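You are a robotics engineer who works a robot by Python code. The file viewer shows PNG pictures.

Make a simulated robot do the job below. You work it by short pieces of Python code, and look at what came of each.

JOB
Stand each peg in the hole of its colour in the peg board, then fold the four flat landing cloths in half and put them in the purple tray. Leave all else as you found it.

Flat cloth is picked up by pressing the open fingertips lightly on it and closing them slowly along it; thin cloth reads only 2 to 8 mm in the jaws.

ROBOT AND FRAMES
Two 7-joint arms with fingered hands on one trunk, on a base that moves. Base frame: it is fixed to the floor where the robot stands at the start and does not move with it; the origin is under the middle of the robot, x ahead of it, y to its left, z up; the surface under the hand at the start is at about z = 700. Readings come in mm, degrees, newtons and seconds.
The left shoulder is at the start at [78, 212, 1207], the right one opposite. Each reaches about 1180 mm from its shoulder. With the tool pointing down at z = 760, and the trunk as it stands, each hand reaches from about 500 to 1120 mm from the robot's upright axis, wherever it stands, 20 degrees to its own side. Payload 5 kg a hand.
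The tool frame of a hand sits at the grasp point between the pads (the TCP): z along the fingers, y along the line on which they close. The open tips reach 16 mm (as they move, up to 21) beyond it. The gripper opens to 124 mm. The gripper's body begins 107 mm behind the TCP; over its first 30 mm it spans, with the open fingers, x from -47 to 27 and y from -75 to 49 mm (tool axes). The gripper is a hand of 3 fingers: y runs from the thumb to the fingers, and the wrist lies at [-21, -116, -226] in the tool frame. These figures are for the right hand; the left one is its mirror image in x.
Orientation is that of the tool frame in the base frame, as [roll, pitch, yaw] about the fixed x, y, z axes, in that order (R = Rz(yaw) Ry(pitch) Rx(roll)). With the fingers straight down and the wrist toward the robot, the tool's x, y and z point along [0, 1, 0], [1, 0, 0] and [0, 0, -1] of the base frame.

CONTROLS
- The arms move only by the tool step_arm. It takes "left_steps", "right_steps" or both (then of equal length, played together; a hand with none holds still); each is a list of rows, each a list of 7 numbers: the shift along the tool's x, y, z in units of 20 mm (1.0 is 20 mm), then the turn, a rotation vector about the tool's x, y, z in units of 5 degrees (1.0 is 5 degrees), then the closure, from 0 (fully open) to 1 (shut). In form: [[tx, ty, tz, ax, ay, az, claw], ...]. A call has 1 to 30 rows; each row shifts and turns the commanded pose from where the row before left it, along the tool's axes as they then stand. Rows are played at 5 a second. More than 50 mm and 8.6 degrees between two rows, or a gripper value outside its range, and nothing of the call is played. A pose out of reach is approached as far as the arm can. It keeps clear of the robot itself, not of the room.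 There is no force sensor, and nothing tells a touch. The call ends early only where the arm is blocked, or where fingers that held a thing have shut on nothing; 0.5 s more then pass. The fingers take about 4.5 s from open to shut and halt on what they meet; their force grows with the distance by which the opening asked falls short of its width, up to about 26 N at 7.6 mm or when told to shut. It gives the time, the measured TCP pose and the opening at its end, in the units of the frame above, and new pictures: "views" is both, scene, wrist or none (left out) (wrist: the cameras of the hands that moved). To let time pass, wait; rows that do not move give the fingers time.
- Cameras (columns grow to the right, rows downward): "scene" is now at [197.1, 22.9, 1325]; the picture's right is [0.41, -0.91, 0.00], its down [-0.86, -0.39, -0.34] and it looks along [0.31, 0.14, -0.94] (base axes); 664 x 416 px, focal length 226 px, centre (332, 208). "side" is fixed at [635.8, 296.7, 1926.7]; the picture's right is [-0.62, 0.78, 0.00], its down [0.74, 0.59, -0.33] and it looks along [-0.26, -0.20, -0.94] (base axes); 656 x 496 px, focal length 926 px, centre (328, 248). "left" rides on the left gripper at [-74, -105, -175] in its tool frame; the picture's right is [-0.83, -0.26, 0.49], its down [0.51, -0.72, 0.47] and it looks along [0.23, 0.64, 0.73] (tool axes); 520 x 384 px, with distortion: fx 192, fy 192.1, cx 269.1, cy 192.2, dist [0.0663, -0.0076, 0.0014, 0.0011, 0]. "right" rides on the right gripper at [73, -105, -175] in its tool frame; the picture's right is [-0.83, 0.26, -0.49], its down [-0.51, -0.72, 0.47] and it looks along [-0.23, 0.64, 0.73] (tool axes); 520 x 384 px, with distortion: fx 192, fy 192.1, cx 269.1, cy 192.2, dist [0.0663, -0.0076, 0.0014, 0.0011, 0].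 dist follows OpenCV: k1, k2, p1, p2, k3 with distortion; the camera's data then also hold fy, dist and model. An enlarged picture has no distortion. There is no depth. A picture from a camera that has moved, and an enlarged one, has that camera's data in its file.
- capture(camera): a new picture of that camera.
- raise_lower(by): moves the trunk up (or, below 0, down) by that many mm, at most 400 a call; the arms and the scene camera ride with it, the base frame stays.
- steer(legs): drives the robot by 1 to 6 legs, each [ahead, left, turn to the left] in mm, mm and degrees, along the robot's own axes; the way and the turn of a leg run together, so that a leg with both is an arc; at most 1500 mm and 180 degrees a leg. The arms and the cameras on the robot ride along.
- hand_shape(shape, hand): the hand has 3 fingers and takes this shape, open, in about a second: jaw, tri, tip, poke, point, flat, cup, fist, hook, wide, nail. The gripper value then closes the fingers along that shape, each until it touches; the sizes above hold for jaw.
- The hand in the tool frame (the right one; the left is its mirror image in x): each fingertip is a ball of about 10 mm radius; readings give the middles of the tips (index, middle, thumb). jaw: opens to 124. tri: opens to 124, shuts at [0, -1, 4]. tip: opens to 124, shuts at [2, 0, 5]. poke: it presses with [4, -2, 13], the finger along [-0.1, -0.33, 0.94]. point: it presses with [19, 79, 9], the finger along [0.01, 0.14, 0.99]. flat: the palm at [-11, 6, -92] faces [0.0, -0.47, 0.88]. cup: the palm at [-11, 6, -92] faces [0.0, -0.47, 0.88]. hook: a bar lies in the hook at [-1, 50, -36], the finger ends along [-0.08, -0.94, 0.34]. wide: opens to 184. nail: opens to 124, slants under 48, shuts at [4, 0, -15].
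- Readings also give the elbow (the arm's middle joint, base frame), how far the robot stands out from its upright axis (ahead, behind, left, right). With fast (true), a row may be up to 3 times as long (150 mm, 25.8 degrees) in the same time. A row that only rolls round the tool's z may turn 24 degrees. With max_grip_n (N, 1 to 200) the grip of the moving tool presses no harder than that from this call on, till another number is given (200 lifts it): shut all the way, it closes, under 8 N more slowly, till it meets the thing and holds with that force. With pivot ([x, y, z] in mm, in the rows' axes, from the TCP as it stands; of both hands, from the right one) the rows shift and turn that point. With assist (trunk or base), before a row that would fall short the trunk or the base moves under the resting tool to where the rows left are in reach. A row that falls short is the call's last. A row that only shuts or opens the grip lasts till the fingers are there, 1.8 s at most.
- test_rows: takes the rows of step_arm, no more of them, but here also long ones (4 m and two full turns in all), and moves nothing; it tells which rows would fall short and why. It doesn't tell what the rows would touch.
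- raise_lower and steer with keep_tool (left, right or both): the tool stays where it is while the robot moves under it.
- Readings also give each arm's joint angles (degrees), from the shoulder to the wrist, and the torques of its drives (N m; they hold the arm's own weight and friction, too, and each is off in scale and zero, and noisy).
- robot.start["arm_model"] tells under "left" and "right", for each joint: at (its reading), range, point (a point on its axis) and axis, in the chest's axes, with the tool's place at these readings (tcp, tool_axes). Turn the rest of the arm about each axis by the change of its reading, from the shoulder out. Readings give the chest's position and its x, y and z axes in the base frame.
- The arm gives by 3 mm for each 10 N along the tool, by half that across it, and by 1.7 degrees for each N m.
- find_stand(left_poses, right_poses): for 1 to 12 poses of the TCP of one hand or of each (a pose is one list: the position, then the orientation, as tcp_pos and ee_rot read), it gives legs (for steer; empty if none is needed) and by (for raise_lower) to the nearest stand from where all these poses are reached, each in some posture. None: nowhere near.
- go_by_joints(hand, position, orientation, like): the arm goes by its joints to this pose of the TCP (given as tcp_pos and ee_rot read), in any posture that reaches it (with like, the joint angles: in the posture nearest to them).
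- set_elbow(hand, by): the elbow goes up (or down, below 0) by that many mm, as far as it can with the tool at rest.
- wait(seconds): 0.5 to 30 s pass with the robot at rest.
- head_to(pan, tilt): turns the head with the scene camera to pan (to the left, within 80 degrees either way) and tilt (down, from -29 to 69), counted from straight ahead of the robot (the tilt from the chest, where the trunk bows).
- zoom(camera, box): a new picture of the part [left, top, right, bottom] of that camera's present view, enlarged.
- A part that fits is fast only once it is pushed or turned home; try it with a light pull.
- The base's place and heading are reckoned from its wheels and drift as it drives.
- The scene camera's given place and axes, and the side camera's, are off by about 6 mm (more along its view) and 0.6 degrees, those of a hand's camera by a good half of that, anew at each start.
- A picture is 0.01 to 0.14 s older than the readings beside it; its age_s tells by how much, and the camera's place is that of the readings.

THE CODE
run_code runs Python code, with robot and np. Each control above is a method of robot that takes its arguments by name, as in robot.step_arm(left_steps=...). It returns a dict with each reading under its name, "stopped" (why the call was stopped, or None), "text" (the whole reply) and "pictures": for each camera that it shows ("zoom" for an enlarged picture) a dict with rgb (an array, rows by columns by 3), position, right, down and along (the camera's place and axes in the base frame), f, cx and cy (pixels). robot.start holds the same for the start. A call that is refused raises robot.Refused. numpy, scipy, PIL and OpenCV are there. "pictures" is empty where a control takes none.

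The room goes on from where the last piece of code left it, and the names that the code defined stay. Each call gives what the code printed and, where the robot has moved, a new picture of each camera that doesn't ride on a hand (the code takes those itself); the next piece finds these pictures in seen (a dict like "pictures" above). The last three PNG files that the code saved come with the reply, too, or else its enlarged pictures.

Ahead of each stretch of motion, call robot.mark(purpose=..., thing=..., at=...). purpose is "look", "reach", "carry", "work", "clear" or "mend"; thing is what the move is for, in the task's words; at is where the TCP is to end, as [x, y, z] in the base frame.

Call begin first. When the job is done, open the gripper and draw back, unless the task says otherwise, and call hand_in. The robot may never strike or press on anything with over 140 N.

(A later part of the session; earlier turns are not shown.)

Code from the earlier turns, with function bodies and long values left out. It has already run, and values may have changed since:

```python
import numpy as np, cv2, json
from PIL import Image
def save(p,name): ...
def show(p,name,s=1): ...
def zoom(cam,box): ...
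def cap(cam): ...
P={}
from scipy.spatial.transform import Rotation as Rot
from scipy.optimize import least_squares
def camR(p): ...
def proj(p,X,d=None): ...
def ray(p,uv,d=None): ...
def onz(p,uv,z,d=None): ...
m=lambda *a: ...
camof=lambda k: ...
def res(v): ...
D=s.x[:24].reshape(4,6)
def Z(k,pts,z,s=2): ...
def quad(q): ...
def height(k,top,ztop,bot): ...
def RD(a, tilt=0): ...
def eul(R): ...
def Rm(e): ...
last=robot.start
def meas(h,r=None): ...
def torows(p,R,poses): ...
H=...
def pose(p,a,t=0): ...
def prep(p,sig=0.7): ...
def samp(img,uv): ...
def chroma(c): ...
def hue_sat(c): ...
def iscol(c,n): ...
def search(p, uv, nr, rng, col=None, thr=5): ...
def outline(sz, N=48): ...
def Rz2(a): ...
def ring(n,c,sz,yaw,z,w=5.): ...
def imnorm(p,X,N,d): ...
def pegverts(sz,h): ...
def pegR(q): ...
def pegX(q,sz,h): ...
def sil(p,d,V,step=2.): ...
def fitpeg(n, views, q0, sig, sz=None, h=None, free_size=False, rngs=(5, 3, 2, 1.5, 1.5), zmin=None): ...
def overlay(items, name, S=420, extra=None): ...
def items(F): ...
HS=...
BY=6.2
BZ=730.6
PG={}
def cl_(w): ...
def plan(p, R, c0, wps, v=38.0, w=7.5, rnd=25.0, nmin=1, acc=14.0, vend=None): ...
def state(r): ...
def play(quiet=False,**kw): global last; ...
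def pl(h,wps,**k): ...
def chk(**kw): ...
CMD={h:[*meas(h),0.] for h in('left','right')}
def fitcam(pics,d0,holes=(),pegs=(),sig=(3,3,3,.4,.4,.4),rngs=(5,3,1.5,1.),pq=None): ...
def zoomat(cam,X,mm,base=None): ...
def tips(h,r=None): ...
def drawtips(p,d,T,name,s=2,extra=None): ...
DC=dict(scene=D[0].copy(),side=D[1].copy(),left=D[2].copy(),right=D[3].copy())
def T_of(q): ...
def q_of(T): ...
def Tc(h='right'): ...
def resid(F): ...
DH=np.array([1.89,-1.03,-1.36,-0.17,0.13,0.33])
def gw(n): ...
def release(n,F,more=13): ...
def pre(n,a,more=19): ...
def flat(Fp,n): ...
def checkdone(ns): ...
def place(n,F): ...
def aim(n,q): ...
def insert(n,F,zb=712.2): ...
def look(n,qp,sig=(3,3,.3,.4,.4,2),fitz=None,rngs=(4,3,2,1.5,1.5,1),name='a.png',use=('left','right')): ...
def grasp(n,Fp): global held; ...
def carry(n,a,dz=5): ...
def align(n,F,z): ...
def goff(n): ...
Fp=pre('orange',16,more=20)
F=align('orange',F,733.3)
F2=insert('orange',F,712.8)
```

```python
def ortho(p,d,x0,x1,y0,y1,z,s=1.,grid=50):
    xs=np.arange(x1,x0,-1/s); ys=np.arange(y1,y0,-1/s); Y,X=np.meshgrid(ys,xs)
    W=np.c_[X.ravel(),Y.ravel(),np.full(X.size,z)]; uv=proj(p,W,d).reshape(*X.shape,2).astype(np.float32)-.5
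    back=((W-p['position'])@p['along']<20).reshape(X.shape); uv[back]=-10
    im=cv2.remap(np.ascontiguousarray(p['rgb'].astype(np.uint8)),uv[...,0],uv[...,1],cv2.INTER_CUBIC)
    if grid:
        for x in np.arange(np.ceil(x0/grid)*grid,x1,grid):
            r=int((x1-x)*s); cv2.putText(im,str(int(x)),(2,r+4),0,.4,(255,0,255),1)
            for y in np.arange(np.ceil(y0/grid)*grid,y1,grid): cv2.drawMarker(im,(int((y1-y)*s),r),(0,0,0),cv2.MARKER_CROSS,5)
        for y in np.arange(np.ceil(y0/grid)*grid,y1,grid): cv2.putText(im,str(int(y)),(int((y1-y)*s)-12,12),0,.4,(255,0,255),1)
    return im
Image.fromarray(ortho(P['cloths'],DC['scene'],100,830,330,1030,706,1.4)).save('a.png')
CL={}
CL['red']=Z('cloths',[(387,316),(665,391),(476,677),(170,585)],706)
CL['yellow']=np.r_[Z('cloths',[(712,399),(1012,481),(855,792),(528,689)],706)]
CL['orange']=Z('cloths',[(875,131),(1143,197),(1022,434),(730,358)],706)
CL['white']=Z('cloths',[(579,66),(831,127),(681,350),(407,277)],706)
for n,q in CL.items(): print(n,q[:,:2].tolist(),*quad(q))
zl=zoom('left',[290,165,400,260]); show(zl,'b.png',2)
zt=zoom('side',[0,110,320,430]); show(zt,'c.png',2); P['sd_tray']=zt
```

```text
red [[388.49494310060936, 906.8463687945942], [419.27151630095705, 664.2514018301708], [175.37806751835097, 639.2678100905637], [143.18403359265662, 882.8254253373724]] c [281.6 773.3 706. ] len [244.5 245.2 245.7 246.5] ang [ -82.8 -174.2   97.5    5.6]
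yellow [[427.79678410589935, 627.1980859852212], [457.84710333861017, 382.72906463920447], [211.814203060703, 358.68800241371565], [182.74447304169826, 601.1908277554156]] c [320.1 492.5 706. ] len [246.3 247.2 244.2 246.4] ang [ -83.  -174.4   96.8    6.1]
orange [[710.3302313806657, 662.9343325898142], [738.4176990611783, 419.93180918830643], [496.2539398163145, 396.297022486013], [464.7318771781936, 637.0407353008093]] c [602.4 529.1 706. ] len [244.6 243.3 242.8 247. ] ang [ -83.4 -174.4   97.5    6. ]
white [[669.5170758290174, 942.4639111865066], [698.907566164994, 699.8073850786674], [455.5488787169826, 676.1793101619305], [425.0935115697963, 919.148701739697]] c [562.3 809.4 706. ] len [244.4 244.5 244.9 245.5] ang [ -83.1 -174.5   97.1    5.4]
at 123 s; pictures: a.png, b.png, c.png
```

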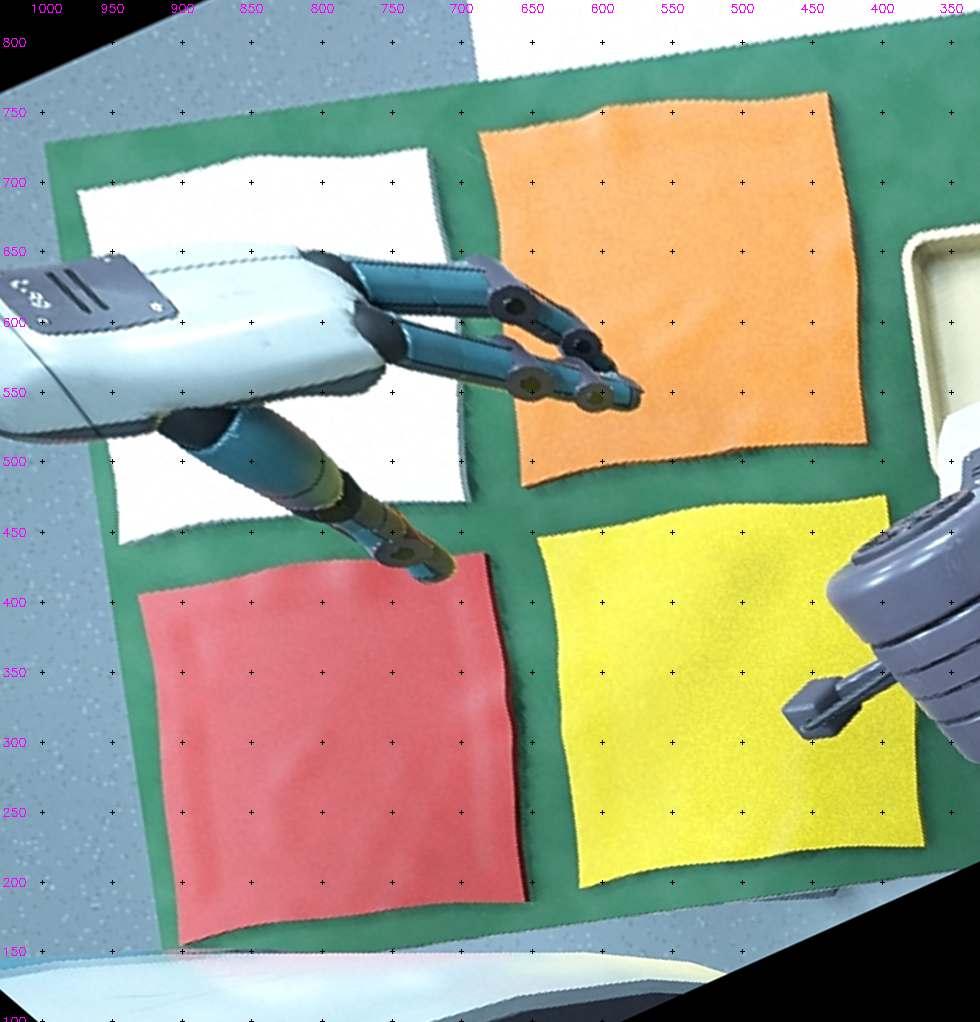

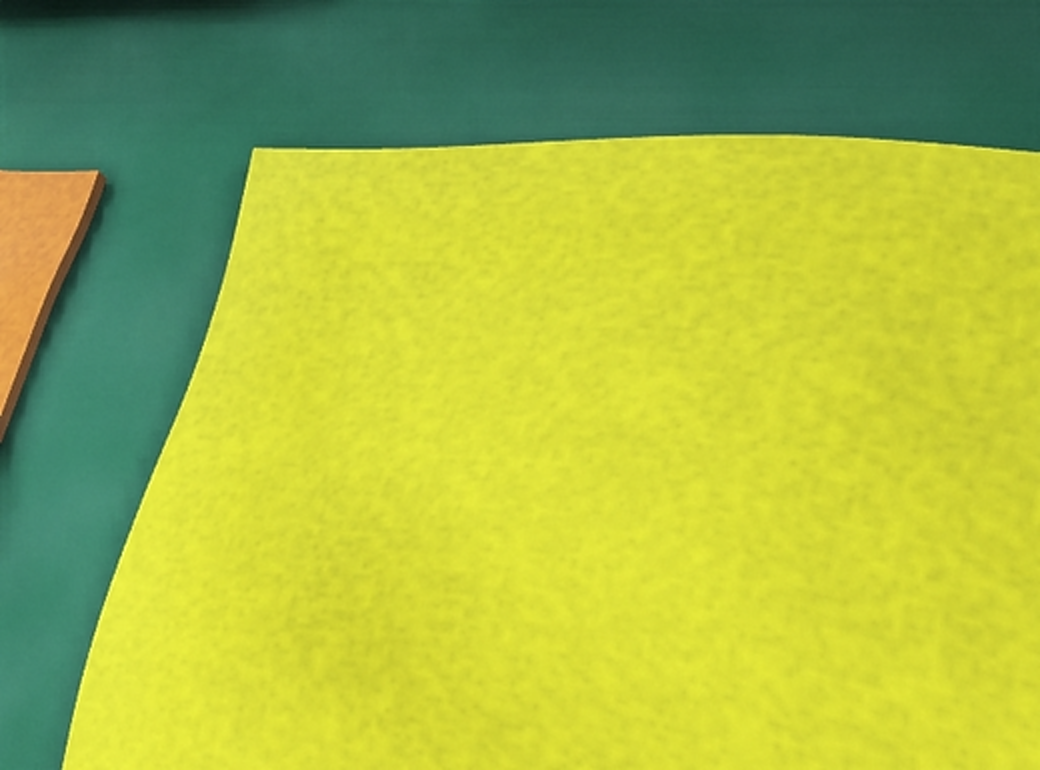

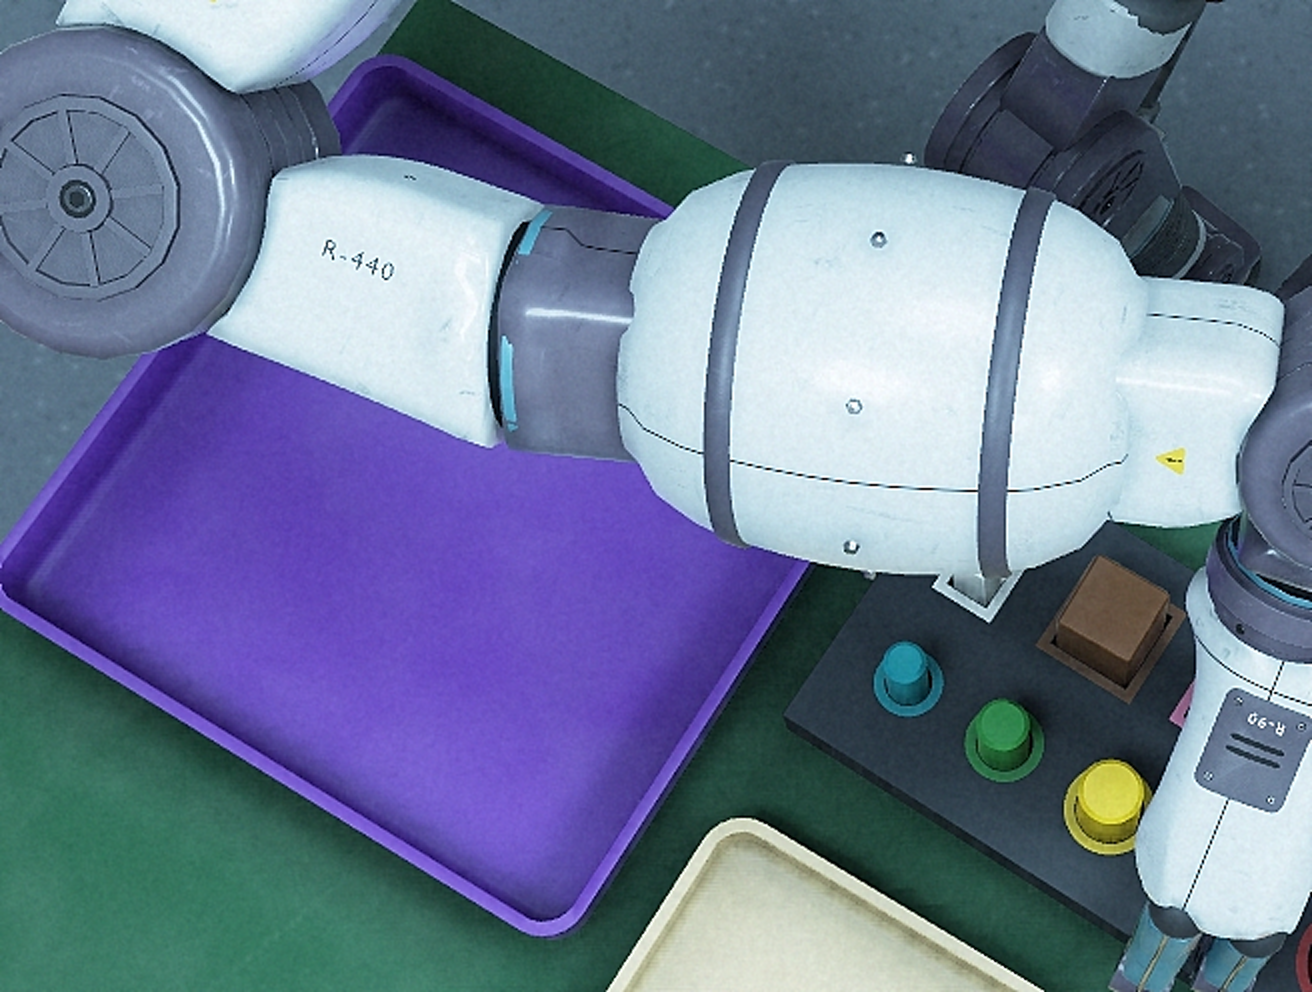

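```python
def ZZ(p,cam,pts,z,s=2): return onz(p,np.array(pts,float)/s,z,DC[cam])
pc=P['cloths']
CL['red']=ZZ(pc,'scene',[(387,316),(665,391),(476,677),(170,585)],707)
CL['yellow']=ZZ(pc,'scene',[(712,399),(1012,481),(855,792),(528,689)],707)
CL['orange']=ZZ(pc,'scene',[(875,131),(1143,197),(1022,434),(730,358)],707)
CL['white']=ZZ(pc,'scene',[(579,66),(831,127),(681,350),(407,277)],707)
for n,q in CL.items(): print(n,np.round(q[:,:2]).tolist(),*quad(q))
print('left cam corners',ZZ(zl,'left',[(253,149),(100,171),(105,177)],707))
s_=zoom('scene',[345,150,500,305]); 
ims=[]
for z in (740,750):
    a_=ortho(s_,DC['scene'],270,690,-340,70,z,1.4); b_=ortho(zt,DC['side'],270,690,-340,70,z,1.4); ims.append(np.hstack([a_,b_]))
Image.fromarray(np.vstack(ims)).save('a.png')
```

```text
red [[404.0, 930.0], [436.0, 683.0], [189.0, 653.0], [156.0, 899.0]] c [296.2 791.3 707. ] len [248.7 248.8 248.2 250.3] ang [ -82.7 -173.1   97.6    7. ]
yellow [[445.0, 645.0], [475.0, 397.0], [226.0, 370.0], [196.0, 615.0]] c [335.6 507.  707. ] len [249.9 250.6 246.3 250.1] ang [ -82.9 -173.8   97.     7. ]
orange [[735.0, 687.0], [763.0, 439.0], [514.0, 412.0], [482.0, 656.0]] c [623.7 548.4 707. ] len [250.1 250.3 246.6 254.3] ang [ -83.4 -173.8   97.5    7. ]
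white [[693.0, 973.0], [723.0, 725.0], [473.0, 696.0], [442.0, 943.0]] c [582.6 834.3 707. ] len [250.4 251.7 249.3 253. ] ang [ -83.1 -173.4   97.2    6.9]
left cam corners [[476.9 396.9 707. ]
 [514.3 408.8 707. ]
 [512.2 410.2 707. ]]
at 123 s; pictures: a.png
```

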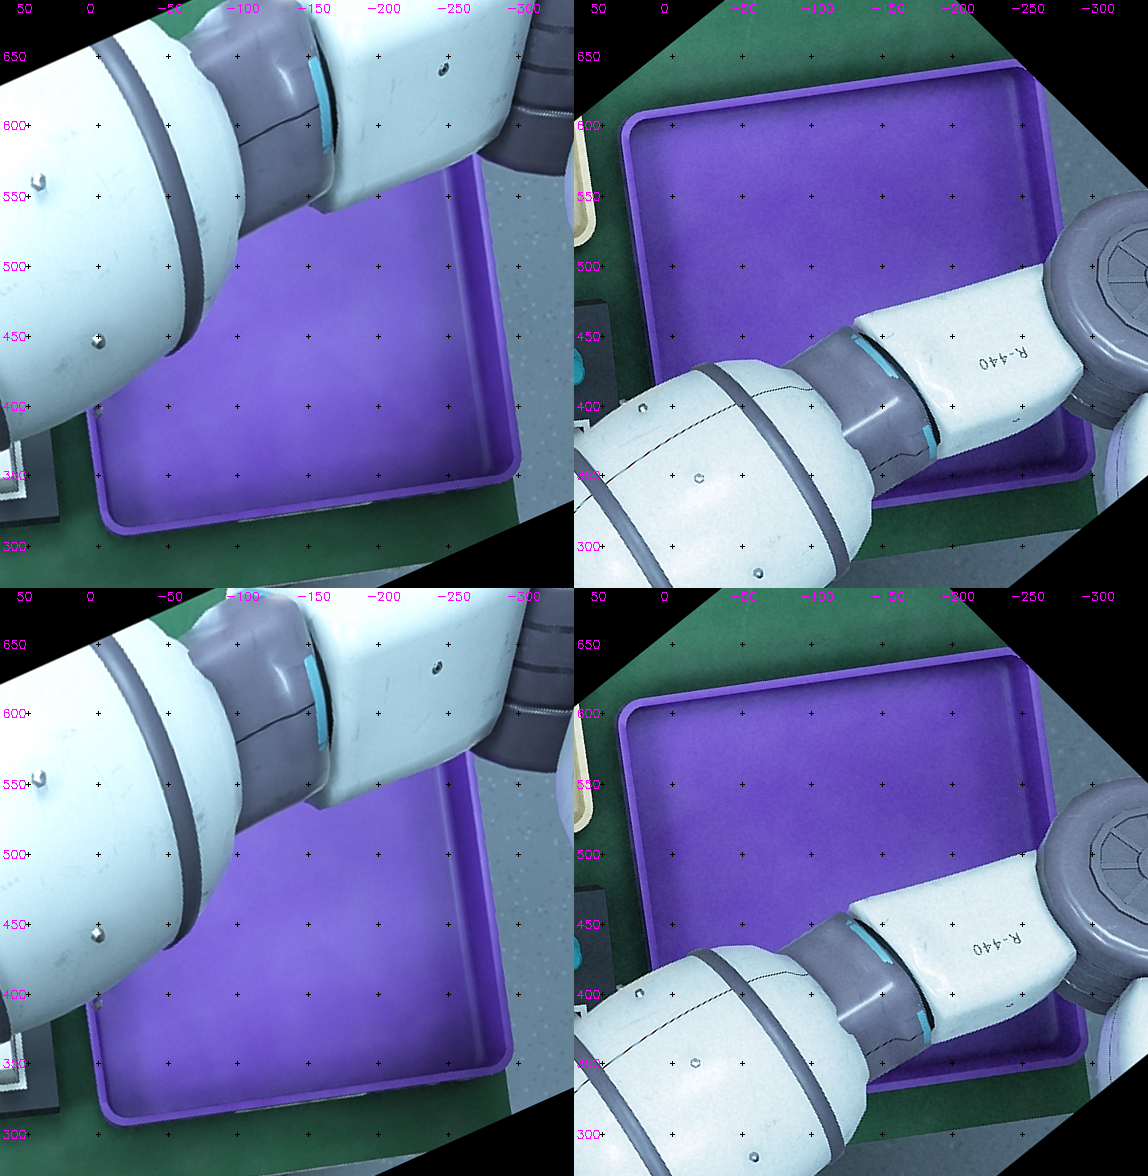

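```python
TA=7.
def tw(u,v,z=0): return np.r_[Rz2(TA)@[u,v],z]
def wt(p): return np.r_[Rz2(-TA)@np.array(p)[:2],p[2] if len(p)>2 else 0]
CC={n:wt(q.mean(0)) for n,q in CL.items()}; TR=wt([478,-132,708]); print(CC,TR)
def pair(c,a=TA,half=98,tilt=0,toe=4,claw=0.):
    c=np.array(c,float); e=np.r_[Rz2(a)@[0,1],0]
    Rt=Rot.from_rotvec(-np.radians(tilt)*e).as_matrix()
    return dict(left=(c+e*half,Rt@RD(a-toe),claw),right=(c-e*half,Rt@RD(a+toe),claw))
def emu(B,seq,verbose=True):
    # B: base (x,y,heading); seq of pairs in world; tested from the present base pose
    x,y,hd=last['robot x, y, heading']; M=Rot.from_euler('z',hd-B[2],degrees=True).as_matrix()
    kw={}
    for h in('left','right'):
        ps=[(M@(s[h][0]-[B[0],B[1],0])+[x,y,0],M@s[h][1],CMD[h][2]) for s in seq]; kw[h+'_steps']=torows(CMD[h][0],CMD[h][1],ps)
    r=robot.test_rows(**kw); return ' | '.join(l for l in r['text'].split('\n') if 'fingertips at' not in l)
for u,v in[(-100,280),(-170,280)]:
    B=[*tw(u,v)[:2],7]; print('stand',u,v)
    mid=pair(tw(u+600,v,900))
    for n in CC:
        print(n,emu(B,[mid,pair(tw(*CC[n][:2],900)),pair(tw(*CC[n][:2],718)),pair(tw(*CC[n][:2],930))]))
    print('tray',emu(B,[mid,pair(tw(TR[0]+130,TR[1],930)),pair(tw(TR[0]+120,TR[1],830)),pair(tw(TR[0],TR[1],725),tilt=30)]))
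    print('tray2',emu(B,[mid,pair(tw(TR[0]-130,TR[1],930)),pair(tw(TR[0]-120,TR[1],830)),pair(tw(TR[0],TR[1],725),tilt=-25)]))
```

```text
{'red': array([390.4, 749.3, 707. ]), 'yellow': array([394.9, 462.3, 707. ]), 'orange': array([685.8, 468.3, 707. ]), 'white': array([679.9, 757.1, 707. ])} [ 458.4 -189.3  708. ]
stand -100 280
red every row is in reach
yellow left hand would fall short: row 2, 3, 4 (row 2: joint 4 at its end (1 is at the shoulder); short by 74.0 mm and 0.0 degrees; the last pose is in reach with the trunk moved by 150.0 mm; with assist the robot looks for a place from which the rows are in reach)
orange every row is in reach
white every row is in reach
tray every row is in reach
tray2 every row is in reach
stand -170 280
red every row is in reach
yellow every row is in reach
orange every row is in reach
white every row is in reach
tray every row is in reach
tray2 every row is in reach
at 123 s; pictures: scene, side
```

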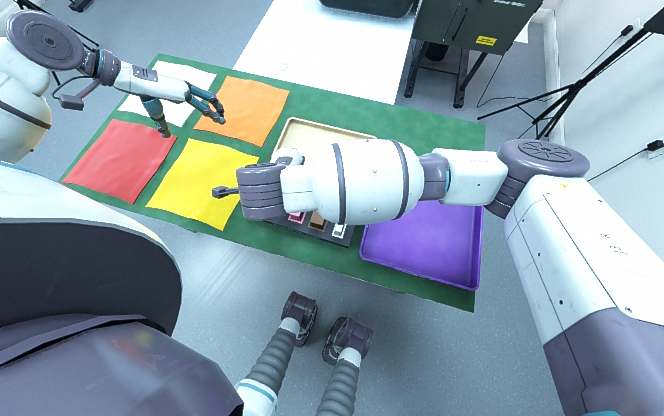

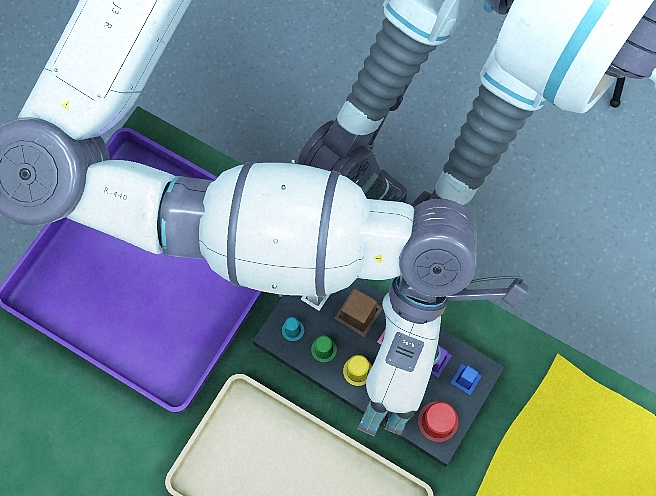

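```python
p0,R0,c0=CMD['right']; g=np.r_[p0[0]-5,p0[1]+40,850]
robot.mark(purpose='clear',thing='orange peg',at=list(map(float,g)))
play(right=pl('right',[(np.r_[p0[:2],815],R0,c0),(g,RD(11),cl_(44))],rnd=15))
robot.mark(purpose='look',thing='floor beside the robot, before driving to the cloths',at=list(map(float,g)))
r=robot.head_to(pan=80,tilt=50); last=r
p=r['pictures']['scene']; im=cv2.resize(p['rgb'].astype(np.uint8),None,fx=2,fy=2)
for (x,y) in [(-200,257),(-480,100),(-480,450),(-200,550),(-480,900),(-200,900),(0,500)]:
    if (np.array([x,y,0])-p['position'])@p['along']>50:
        u=proj(p,[x,y,0],DC['scene'])[0]*2; cv2.circle(im,(int(u[0]),int(u[1])),5,(255,0,0),-1); cv2.putText(im,f'{x},{y}',(int(u[0])+5,int(u[1])),0,.5,(255,0,0),1)
Image.fromarray(im).save('a.png')
```

```text
left [439.8 530.3 839.9] [-179.8   -0.1   45.1] w 123.6 err [-0.2  0.3 -0.1] [0.2 0.1 0.1]
right [405.8 275.8 850. ] [-179.8    0.2  101.1] w 43.6 err [-0.3 -0.8  0. ] [-0.2  0.2  0.1]
t 124.6 stopped None
at 126 s; pictures: scene, side, a.png
```

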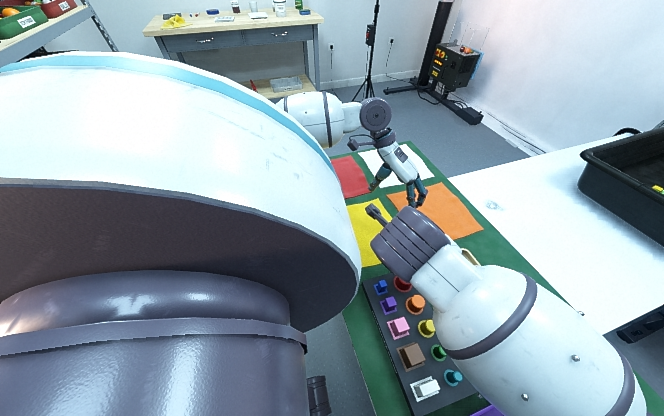

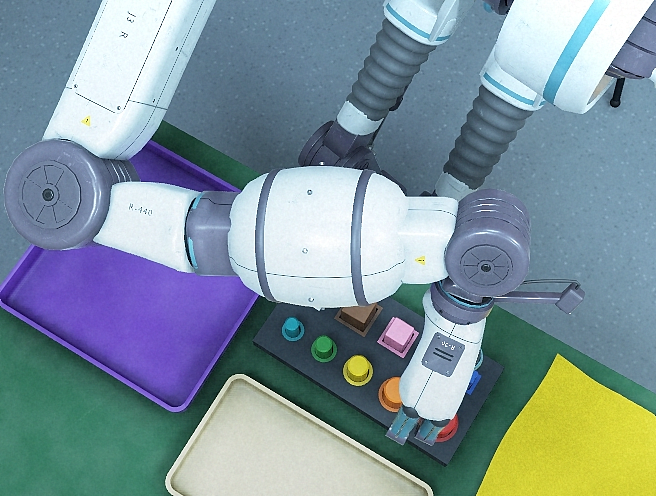

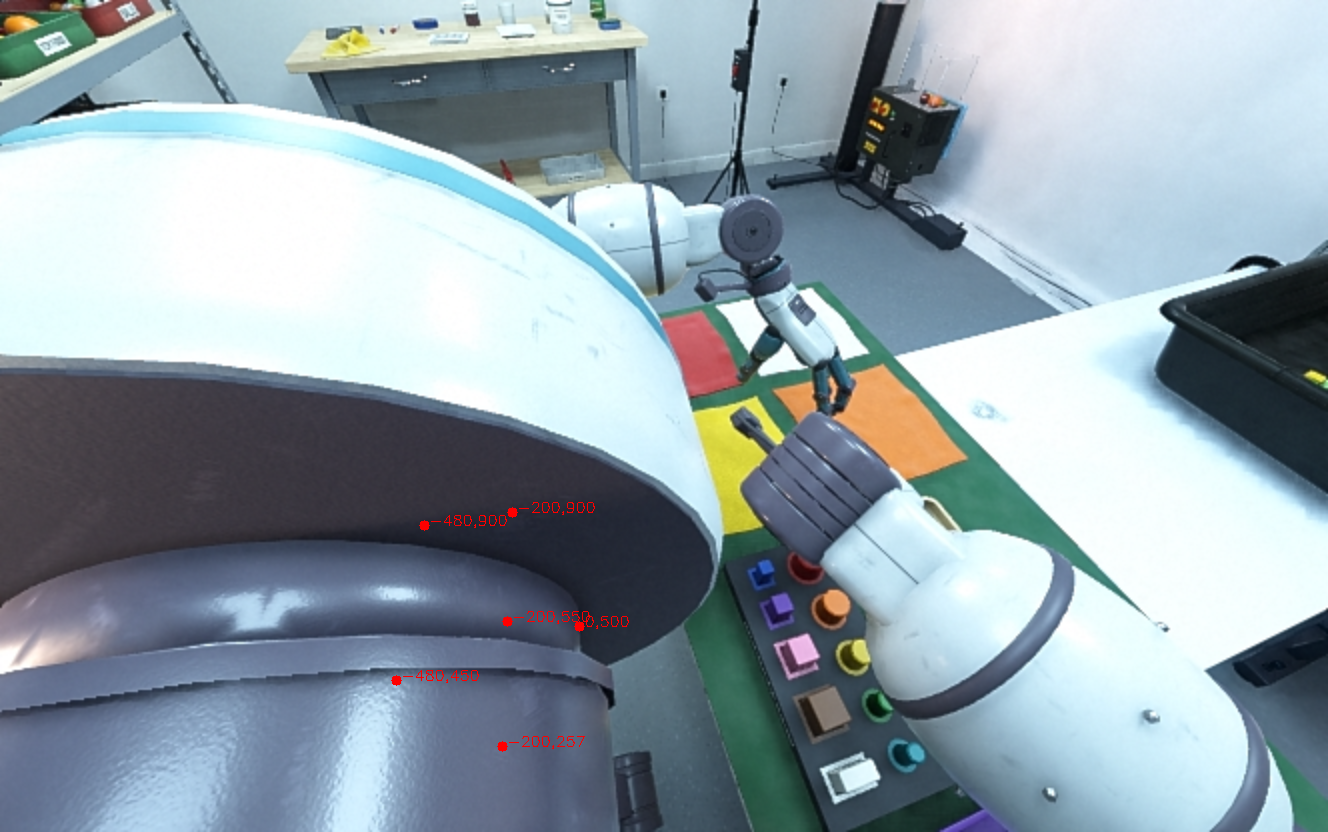

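```python
sd=cap('side'); Image.fromarray(ortho(sd,DC['side'],-900,300,-500,800,0,.7,100)).save('a.png')
show(zoom('side',[480,0,656,200]),'b.png')
print(onz(robot.start['pictures']['scene'],[(290,295),(372,335),(130,262),(170,262)],0,DC['scene']))
```

```text
[[  98.5  223.6    0. ]
 [  99.5 -253.9    0. ]
 [-117.2 1141.3    0. ]
 [ -24.2  932.9    0. ]]
at 126 s; pictures: a.png, b.png
```

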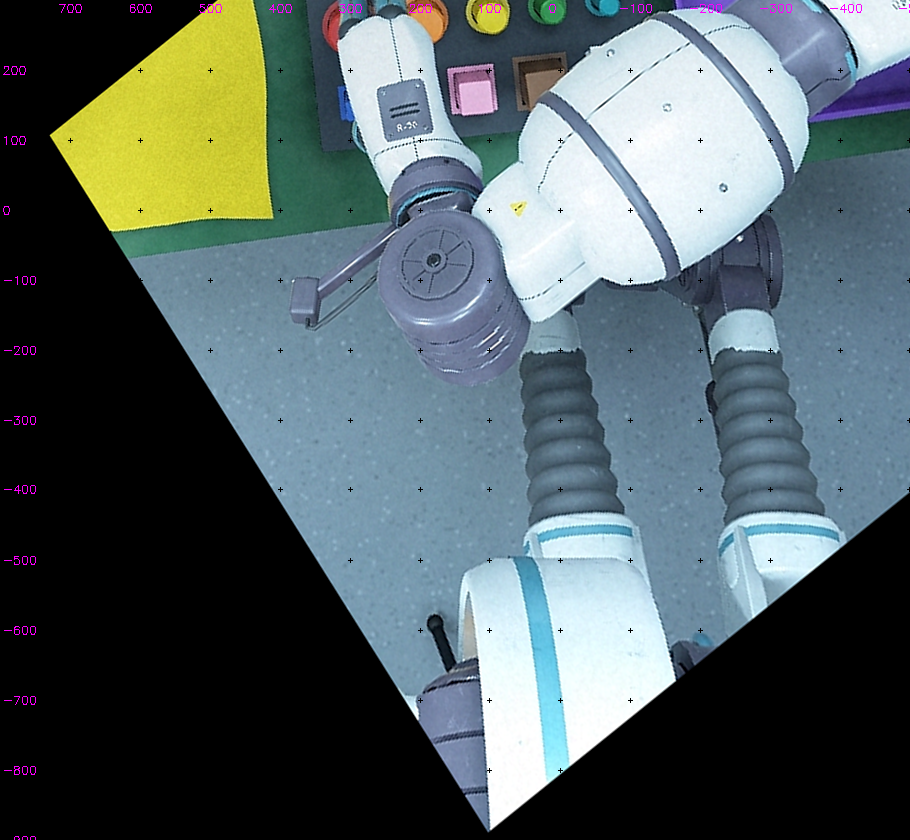

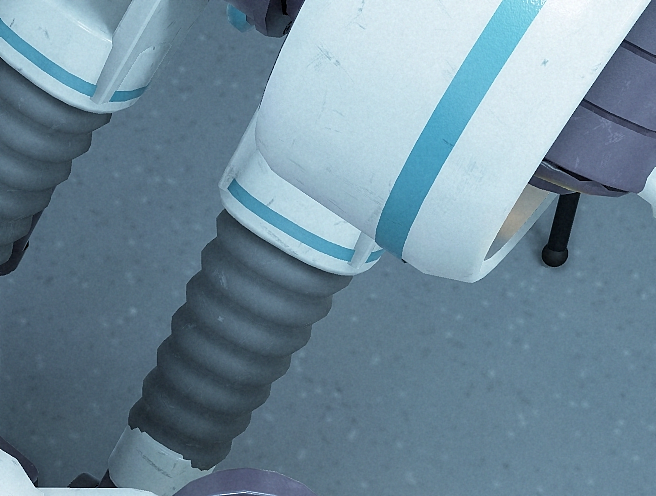

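```python
robot.mark(purpose='reach',thing='yellow landing cloth',at=list(map(float,tw(395,462,780))))
r=robot.head_to(pan=8,tilt=55)
r=robot.steer(legs=[[-188,268,7]],keep_tool='both'); last=r; print(r['text'])
```

```text
time_s: 137.0
left_tcp_pos: [437.4, 535.7, 839.4]
left_ee_rot: [-179.9, 0.2, 45.2]
left_grip_width: 123.8
left_shape: jaw
left_fingertips: [[-8.9, 71.2, 4.3], [15.8, 71.5, 4.4], [-0.1, -71.5, 2.3]]
left_joint angles: [-29.0, 135.1, 27.8, 113.5, 95.4, -10.1, 3.9]
left_joint torques: [33.99, 8.74, 13.03, -2.65, 0.25, 1.14, 0.06]
left_elbow: [117.9, 843.0, 1362.0]
right_tcp_pos: [404.6, 281.7, 849.8]
right_ee_rot: [-179.9, -0.1, 101.4]
right_grip_width: 43.6
right_shape: jaw
right_fingertips: [[9.1, 30.9, 5.8], [-15.1, 32.0, 5.2], [-0.3, -33.3, 3.2]]
right_joint angles: [98.9, 44.6, -86.5, 130.1, 35.1, -85.1, 82.1]
right_joint torques: [48.01, 6.25, 18.07, 5.23, -1.22, 0.35, -0.05]
right_elbow: [278.0, -205.0, 1079.9]
trunk travel left (down, up): [-402.0, 162.0]
robot x, y, heading: [-205.4, 263.7, 7.3]
stands out: [750.0, 270.0, 640.0, 600.0]
chest position: [-145.0, 267.0, 1216.7]
chest axes: [[0.8626, 0.109, -0.4939], [-0.1252, 0.9921, 0.0003], [0.4901, 0.0616, 0.8695]]
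head pan, tilt: [8.1, 55.1]
at 137 s; pictures: scene, side
```

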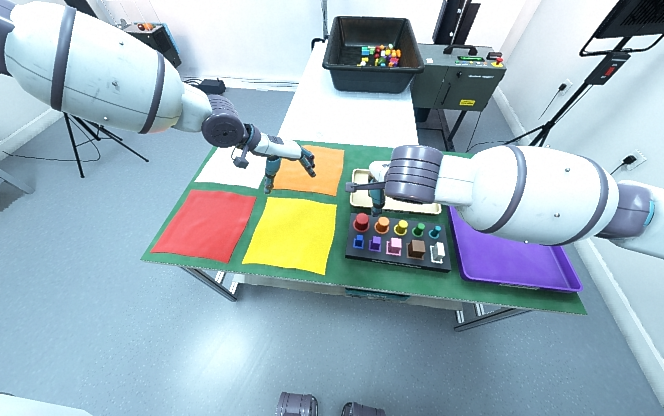

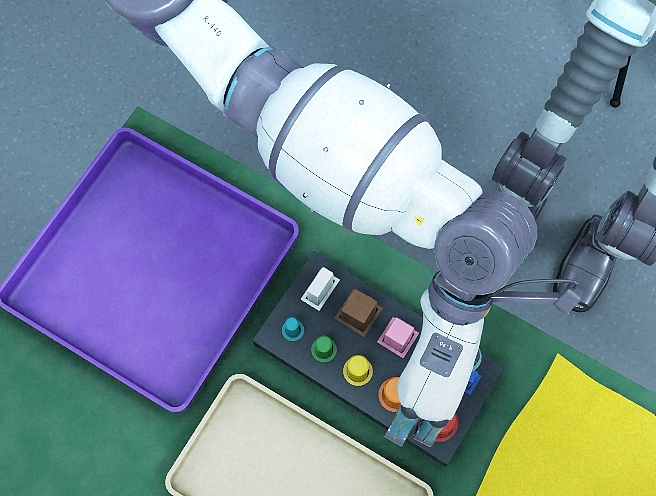

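```python
for h in('left','right'): CMD[h][0],CMD[h][1]=meas(h)
zb=zoom('scene',[340,205,460,280]); zc=zoom('scene',[140,135,360,285]); show(zb,'a.png',2)
for n in H: PG[n]['q'][:2]=H[n][:2]; PG[n]['q'][3:5]=0; PG[n]['q'][5]=(BY+90 if n=='white' else BY)
# rough start from board corners
print('board corners seen', ZZ(zb,'scene',[(0,0)],730))
im=zb['rgb'].copy()
X=np.concatenate([ring(n,H[n],HS[n],BY,BZ)[0] for n in H]); drawtips(zb,DC['scene'],[],'a.png',extra=X)
drawtips(zc,DC['scene'],[],'b.png',extra=np.concatenate([np.linspace(q[i],q[(i+1)%4],20) for q in CL.values() for i in range(4)]))
```

```text
board corners seen [[461.4 388.1 730. ]]
at 137 s; pictures: a.png, b.png
```

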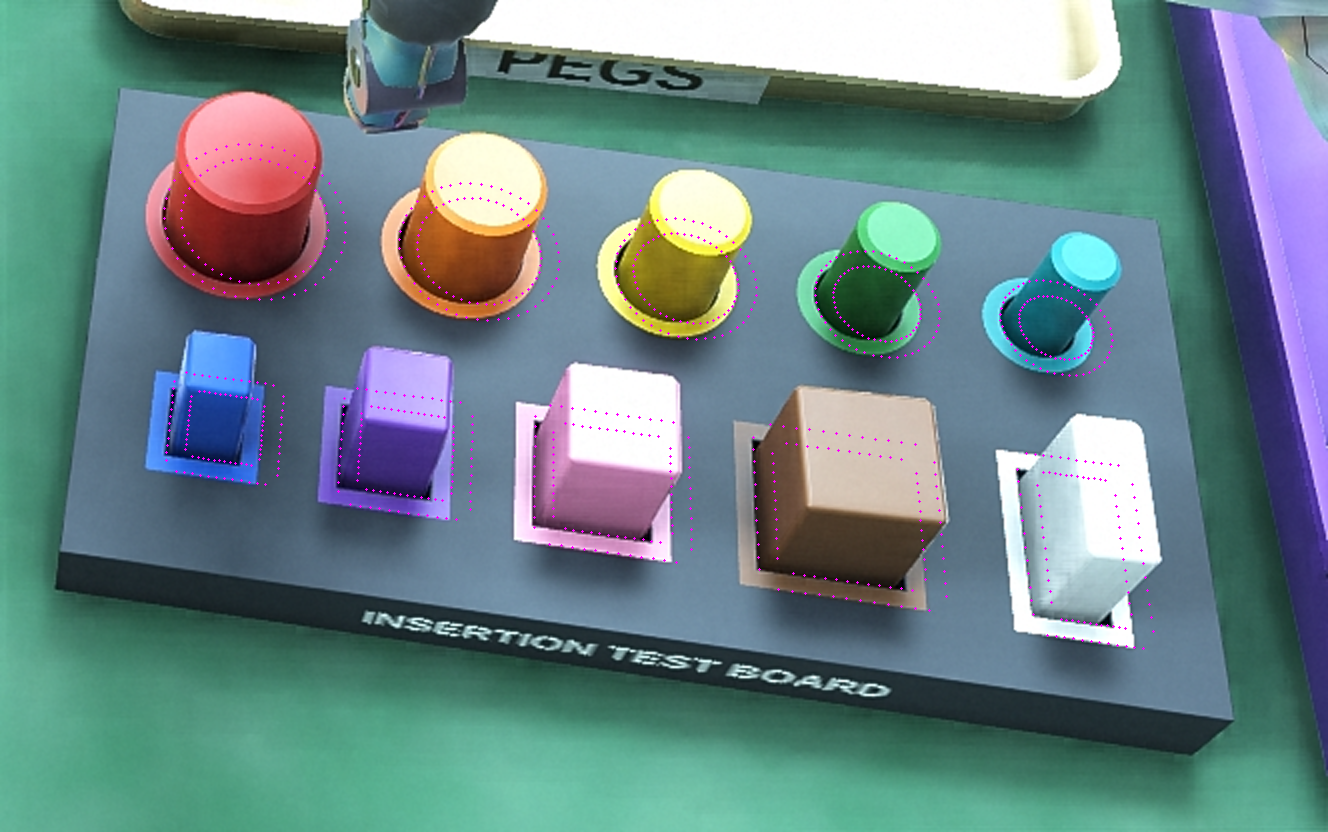

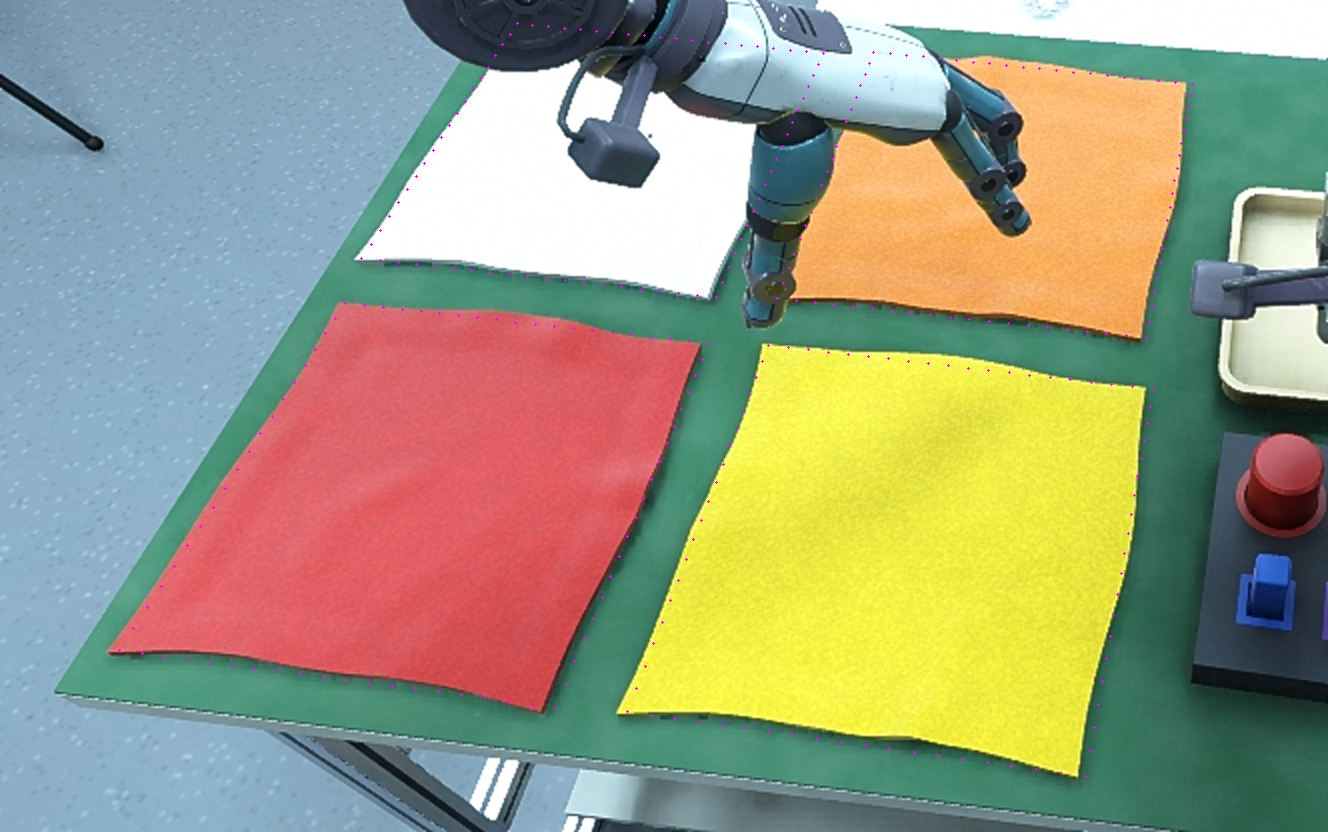

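```python
def offs(cam,pics,d0):
    R=camR(pics[0]); st=np.r_[d0[:3]+R.T@np.array([-1.5,-5,0]),d0[3:]]
    d,inl=fitcam(pics,st,holes=list(H),pegs=list(H),sig=(4,4,4,.1,.1,.1),rngs=(4,3,2,1.5,1))
    print(cam,'world->told offset',-(R@(d[:3]-d0[:3])),np.round(d[3:]-d0[3:],2).tolist(),inl); return d
offs('scene',[zb],DC['scene'])
offs('right',[zoomat('right',[380,240,740],130)],DH)
offs('left',[zoom('left',[325,0,480,165])],DC['left'])
OFF=np.array([1.5,5,0])
cy=tw(*CC['yellow'][:2])+OFF
a=pair(cy+[0,0,760],claw=cl_(44)); b=pair(cy+[0,0,718],claw=cl_(44)); c=pair(cy+[0,0,930]); d=pair(tw(TR[0]+130,TR[1],930)); e=pair(tw(TR[0],TR[1],725),tilt=30)
def tseq(seq):
    r=robot.test_rows(**{h+'_steps':torows(CMD[h][0],CMD[h][1],[(s[h][0],s[h][1],CMD[h][2]) for s in seq]) for h in('left','right')}); return ' | '.join(l for l in r['text'].split('\n') if 'fingertips at' not in l)
print(tseq([a,b,c,d,e]))
print(robot.start['arm_model']['left']['range'])
```

```text
scene world->told offset [-1.1  5.2  0.2] [-0.02, -0.0, 0.0] (652, 777)
right world->told offset [-3.6  5.   0.5] [0.03, 0.04, -0.06] (593, 694)
left world->told offset [2.4 1.8 1.3] [-0.08, -0.03, -0.05] (167, 212)
left hand would fall short: row 4, 5 (row 4: joint 2 at its end (1 is at the shoulder); short by 366.0 mm and 0.0 degrees; another posture of the arm reaches the last pose; with assist the robot looks for a place from which the rows are in reach)
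[[-66.0, 170.0], [-23.0, 147.0], [-147.0, 147.0], [2.0, 144.0], [-164.0, 164.0], [-115.0, 115.0], [-172.0, 172.0]]
at 137 s; pictures: scene, side, 419_zoom.png, 420_zoom.png
```

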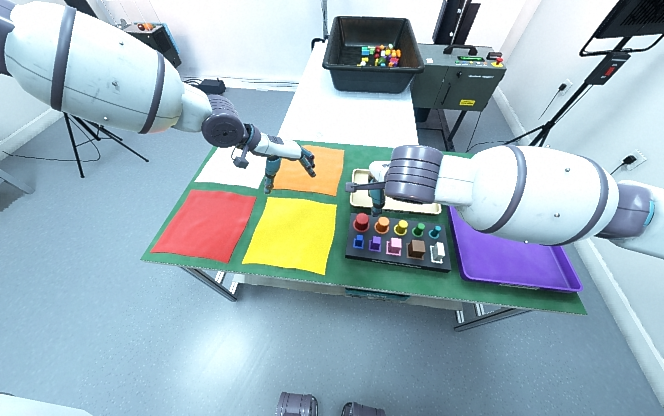

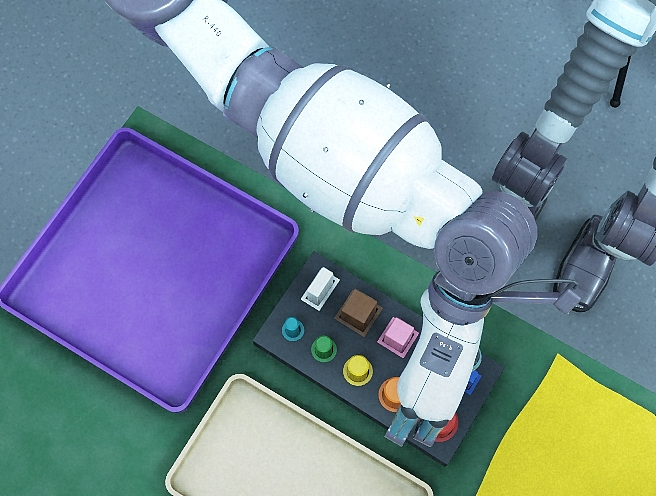

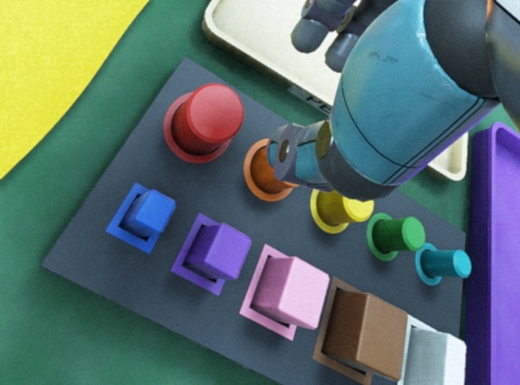

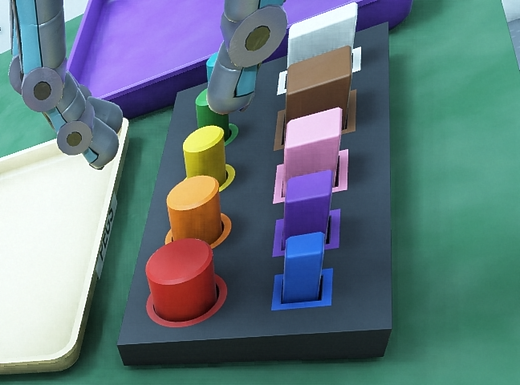

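```python
AM=robot.start['arm_model']
def fk(h,q,r=None):
    r=r or last; a=AM[h]; M=np.eye(4); pts=[]
    for i in range(7):
        ax=np.array(a['axis'][i]); ax=ax/np.linalg.norm(ax); pt=np.array(a['point'][i]); R=Rot.from_rotvec(ax*np.radians(q[i]-a['at'][i])).as_matrix()
        pts.append(M[:3,:3]@pt+M[:3,3]); T=np.eye(4); T[:3,:3]=R; T[:3,3]=pt-R@pt; M=M@T
    C=np.array(r['chest axes']).T; c=np.array(r['chest position'])
    return C@(M[:3,:3]@a['tcp']+M[:3,3])+c, C@M[:3,:3]@np.array(a['tool_axes']).T, np.array(pts)@C.T+c
print(fk('left',last['left_joint angles'])[0],last['left_tcp_pos'],fk('left',last['left_joint angles'])[2][3])
def ik(h,p,R,q0,ez=None):
    lo,hi=np.array(AM[h]['range']).T
    def f(q):
        a,B,pts=fk(h,q); return np.r_[a-p,np.degrees(Rot.from_matrix(B@R.T).as_rotvec())*3,(q-q0)*.003,0 if ez is None else (pts[3][2]-ez)*.1]
    s=least_squares(f,np.clip(q0,lo+.1,hi-.1),bounds=(lo,hi)); return s.x,np.linalg.norm(s.fun[:6]),fk(h,s.x)[2][3]
a=pair(cy+[0,0,800])
for ez in (850,900,950,1000,1050,1100,1150):
    for q0 in ([40,50,60,130,0,-80,-30],[-29,135,28,113,95,-10,4]):
        print(ez,*ik('left',a['left'][0],a['left'][1],np.array(q0,float),ez))
print('tray')
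for ez in (950,1000,1050,1100,1150): print(ez,*ik('left',e['left'][0],e['left'][1],np.array([100,20,90,100,-30,-80,-80.]),ez))
```

```text
[437.4 535.5 839.4] [437.4, 535.7, 839.4] [ 118.3  842.  1362.6]
850 [ 29.6  42.3  -7.4 133.5  29.4 -84.3  28.7] 0.00027386791852662175 [-158.7  799.8  850. ]
850 [-66.  105.7  67.8 133.5  31.  -56.7  76.1] 0.6885734171699393 [ -52.8  947.2 1177.7]
900 [ 31.9  50.8 -13.7 133.5  31.4 -79.6  36.8] 0.0003446888122735228 [-153.   847.9  900. ]
900 [-66.  105.7  67.8 133.5  31.  -56.7  76. ] 0.583261950309352 [ -53.   947.2 1177.7]
950 [ 36.   58.3 -21.1 133.5  32.7 -75.1  44.1] 0.00044161289094824647 [-142.5  884.2  950. ]
950 [-66.  105.6  67.8 133.5  31.1 -56.7  76. ] 0.47803875139302754 [ -53.1  947.3 1177.8]
1000 [ 42.7  64.9 -30.9 133.5  33.3 -70.9  51. ] 0.0005902153770528353 [-128.4  911.3 1000. ]
1000 [-66.  105.6  67.8 133.5  31.1 -56.6  76. ] 0.372903625391164 [ -53.3  947.3 1177.8]
1050 [ 54.1  70.4 -45.2 133.5  33.4 -66.7  57.7] 0.0008211682422618968 [-111.1  930.5 1049.9]
1050 [-66.  105.6  67.8 133.5  31.1 -56.6  75.9] 0.26785628304817916 [ -53.5  947.3 1177.8]
1100 [ 73.1  74.3 -66.9 133.5  33.  -62.7  64.5] 0.0010574975431633647 [ -90.9  942.6 1099.9]
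1100 [-66.  105.6  67.8 133.5  31.2 -56.6  75.9] 0.16289670550235966 [ -53.6  947.4 1177.8]
1150 [ 99.4  75.4 -96.  133.5  32.  -58.7  71.6] 0.0009207616578169755 [ -68.   947.7 1149.9]
1150 [-66.  105.6  67.8 133.5  31.2 -56.5  75.9] 0.05802583691374836 [ -53.8  947.4 1177.9]
tray
950 [  66.1  -23.   147.     2.    -5.4  -81.8 -163.3] 257.87726057488334 [107.5 342.1 828.9]
1000 [  66.1  -23.   147.     2.    -5.4  -81.8 -163.3] 257.8778191425229 [107.6 342.1 829. ]
1050 [  66.2  -23.   147.     2.    -5.5  -81.7 -163.2] 257.8785846388531 [107.8 342.1 829.1]
1100 [  66.2  -23.   147.     2.    -5.5  -81.7 -163.2] 257.87954760177564 [107.9 342.2 829.2]
1150 [  66.2  -23.   147.     2.    -5.5  -81.7 -163.1] 257.88070949441595 [108.1 342.2 829.3]
at 137 s; pictures: none, as the robot has not moved
```

```python
a=pair(cy+[0,0,830])
qt,err,el=ik('left',a['left'][0],a['left'][1],np.array([45,66,-33,133,33,-70,52.]),1000); print(qt,el)
q0=np.array(last['left_joint angles'])
for t in np.linspace(0,1,9):
    p,R,pts=fk('left',q0+(qt-q0)*t); print(p,R[:,2],pts[3])
print('tray',ik('left',e['left'][0],e['left'][1],np.array([110,0,-90,90,30,-80,90.])))
```

```text
[ 43.3  64.5 -27.3 135.1  36.5 -74.3  49.5] [-124.9  911.1 1000. ]
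[437.4 535.5 839.4] [-0. -0. -1.] [ 118.3  842.  1362.6]
[405.9 636.3 858.3] [-0.   0.1 -1. ] [  41.5  885.  1371.7]
[364.9 709.3 865.9] [-0.1  0.1 -1. ] [ -33.5  918.3 1357.9]
[324.7 752.7 861. ] [-0.1  0.1 -1. ] [ -99.3  941.6 1322.3]
[294.2 767.1 846.8] [-0.1  0.1 -1. ] [-149.4  954.9 1268.7]
[279.3 755.5 829.4] [-0.1  0.1 -1. ] [-178.8  958.3 1202.6]
[281.5 722.2 816.4] [-0.1  0.1 -1. ] [-184.5  951.9 1130.9]
[298.7 671.8 814.9] [-0.1  0.  -1. ] [-166.   936.1 1061. ]
[325.2 609.2 830. ] [-0.  0. -1.] [-124.9  911.1 1000. ]
tray (array([  95.6,  -13.7, -112. ,   82.8,    3.3,  -93.5,  108.5]), np.float64(0.00017434704471873858), array([ 272.8,  386.5, 1008.9]))
at 137 s; pictures: none, as the robot has not moved
```

```python
OFF=np.array([-.5,4.5,0]); cy=tw(*CC['yellow'][:2])+OFF
a=pair(cy+[0,0,830]); W0=50
robot.mark(purpose='reach',thing='yellow landing cloth',at=list(map(float,pair(cy+[0,0,718])['left'][0])))
r=robot.go_by_joints(hand='left',position=list(map(float,a['left'][0])),orientation=list(map(float,eul(a['left'][1]))),like=list(map(float,qt))); last=r
CMD['left'][0],CMD['left'][1]=a['left'][0].copy(),a['left'][1]; state(r); print(r['left_joint angles'],r['left_elbow'])
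b=pair(cy+[0,0,738],claw=cl_(W0))
print(tseq([pair(cy+[0,0,800]),b,c,d,e]))
```

```text
left [323.  608.5 830.3] [-179.8    0.    93.1] w 123.8 err [-0.2 -0.2  0.3] [-0.   0.2  0.1]
right [404.3 282.1 849.9] [-179.9   -0.1  101.4] w 43.6 err [-0.3  0.4  0.1] [0. 0. 0.]
t 141.7 stopped None
[42.4, 63.8, -26.3, 135.3, 36.3, -75.2, 49.1] [-126.0, 908.9, 995.0]
every row is in reach
at 142 s; pictures: scene, side
```

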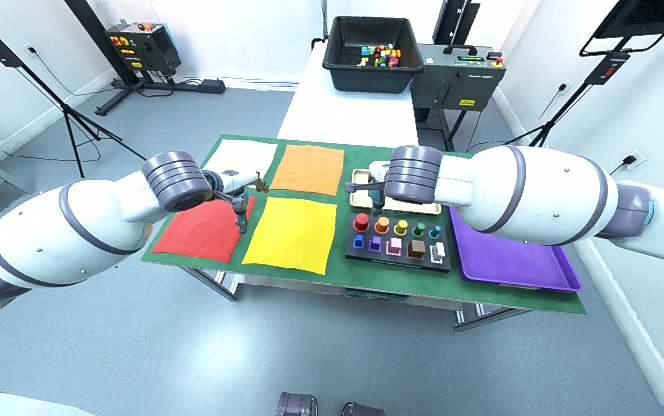

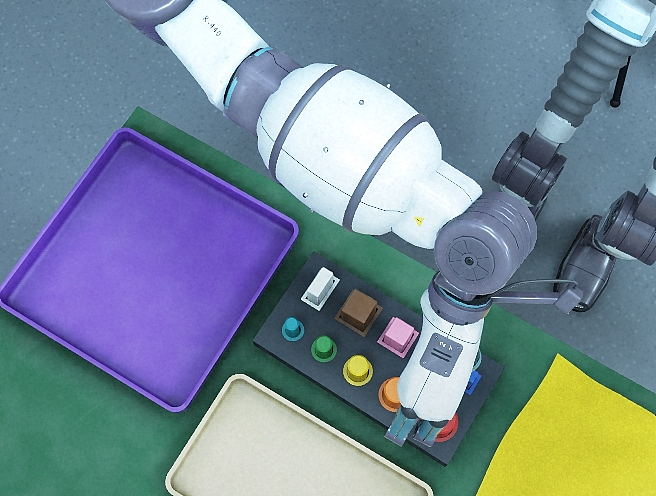

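```python
zc=zoom('scene',[140,130,360,285]); P['cloths2']=zc
Image.fromarray(ortho(zc,DC['scene'],130,800,350,1010,707,1.5)).save('c.png')
def sync(wl,wr,n=None,**k):
    n=max(len(pl('left',wl,**k)),len(pl('right',wr,**k)),n or 0)
    return dict(left=pl('left',wl,nmin=n,**k),right=pl('right',wr,nmin=n,**k))
a=pair(cy+[0,0,815],claw=cl_(W0))
ps=sync([b['left']],[a['right'],b['right']],n=13,vend=6,rnd=25)
assert chk(**ps)
robot.mark(purpose='reach',thing='yellow landing cloth',at=list(map(float,b['right'][0])))
r=play(**ps,max_grip_n=200)
DL=D[2].copy()
def both(name='a.png',s=1.25):
    l=cap('left'); rr=cap('right'); Image.fromarray(cv2.resize(np.hstack([l['rgb'],rr['rgb']]).astype(np.uint8),None,fx=s,fy=s,interpolation=cv2.INTER_CUBIC)).save(name); return l,rr
l,rr=both()
c0=cy; ims=[ortho(p,d,c0[0]-160,c0[0]+160,c0[1]-160,c0[1]+160,707,1.6) for p,d in((l,DL),(rr,DH))]; Image.fromarray(np.hstack(ims)).save('b.png')
print(tips('left'),tips('right'))
```

```text
test ['every row is in reach']
left [322.9 608.7 738.4] [-179.8    0.    93.1] w 48.6 err [-0.3 -0.   0.4] [-0.   0.2  0.1]
right [346.5 414.4 738.1] [-179.9   -0.2  100.9] w 49.2 err [-0.6  0.2  0.1] [ 0.2  0.1 -0.1]
t 144.7 stopped None
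[[356.2 602.9 733.4]
 [356.  625.2 733.1]
 [288.6 607.4 733.8]] [[377.4 430.  733.6]
 [383.2 404.4 733.7]
 [312.1 407.3 735.2]]
at 145 s; pictures: scene, side, c.png, a.png, b.png
```

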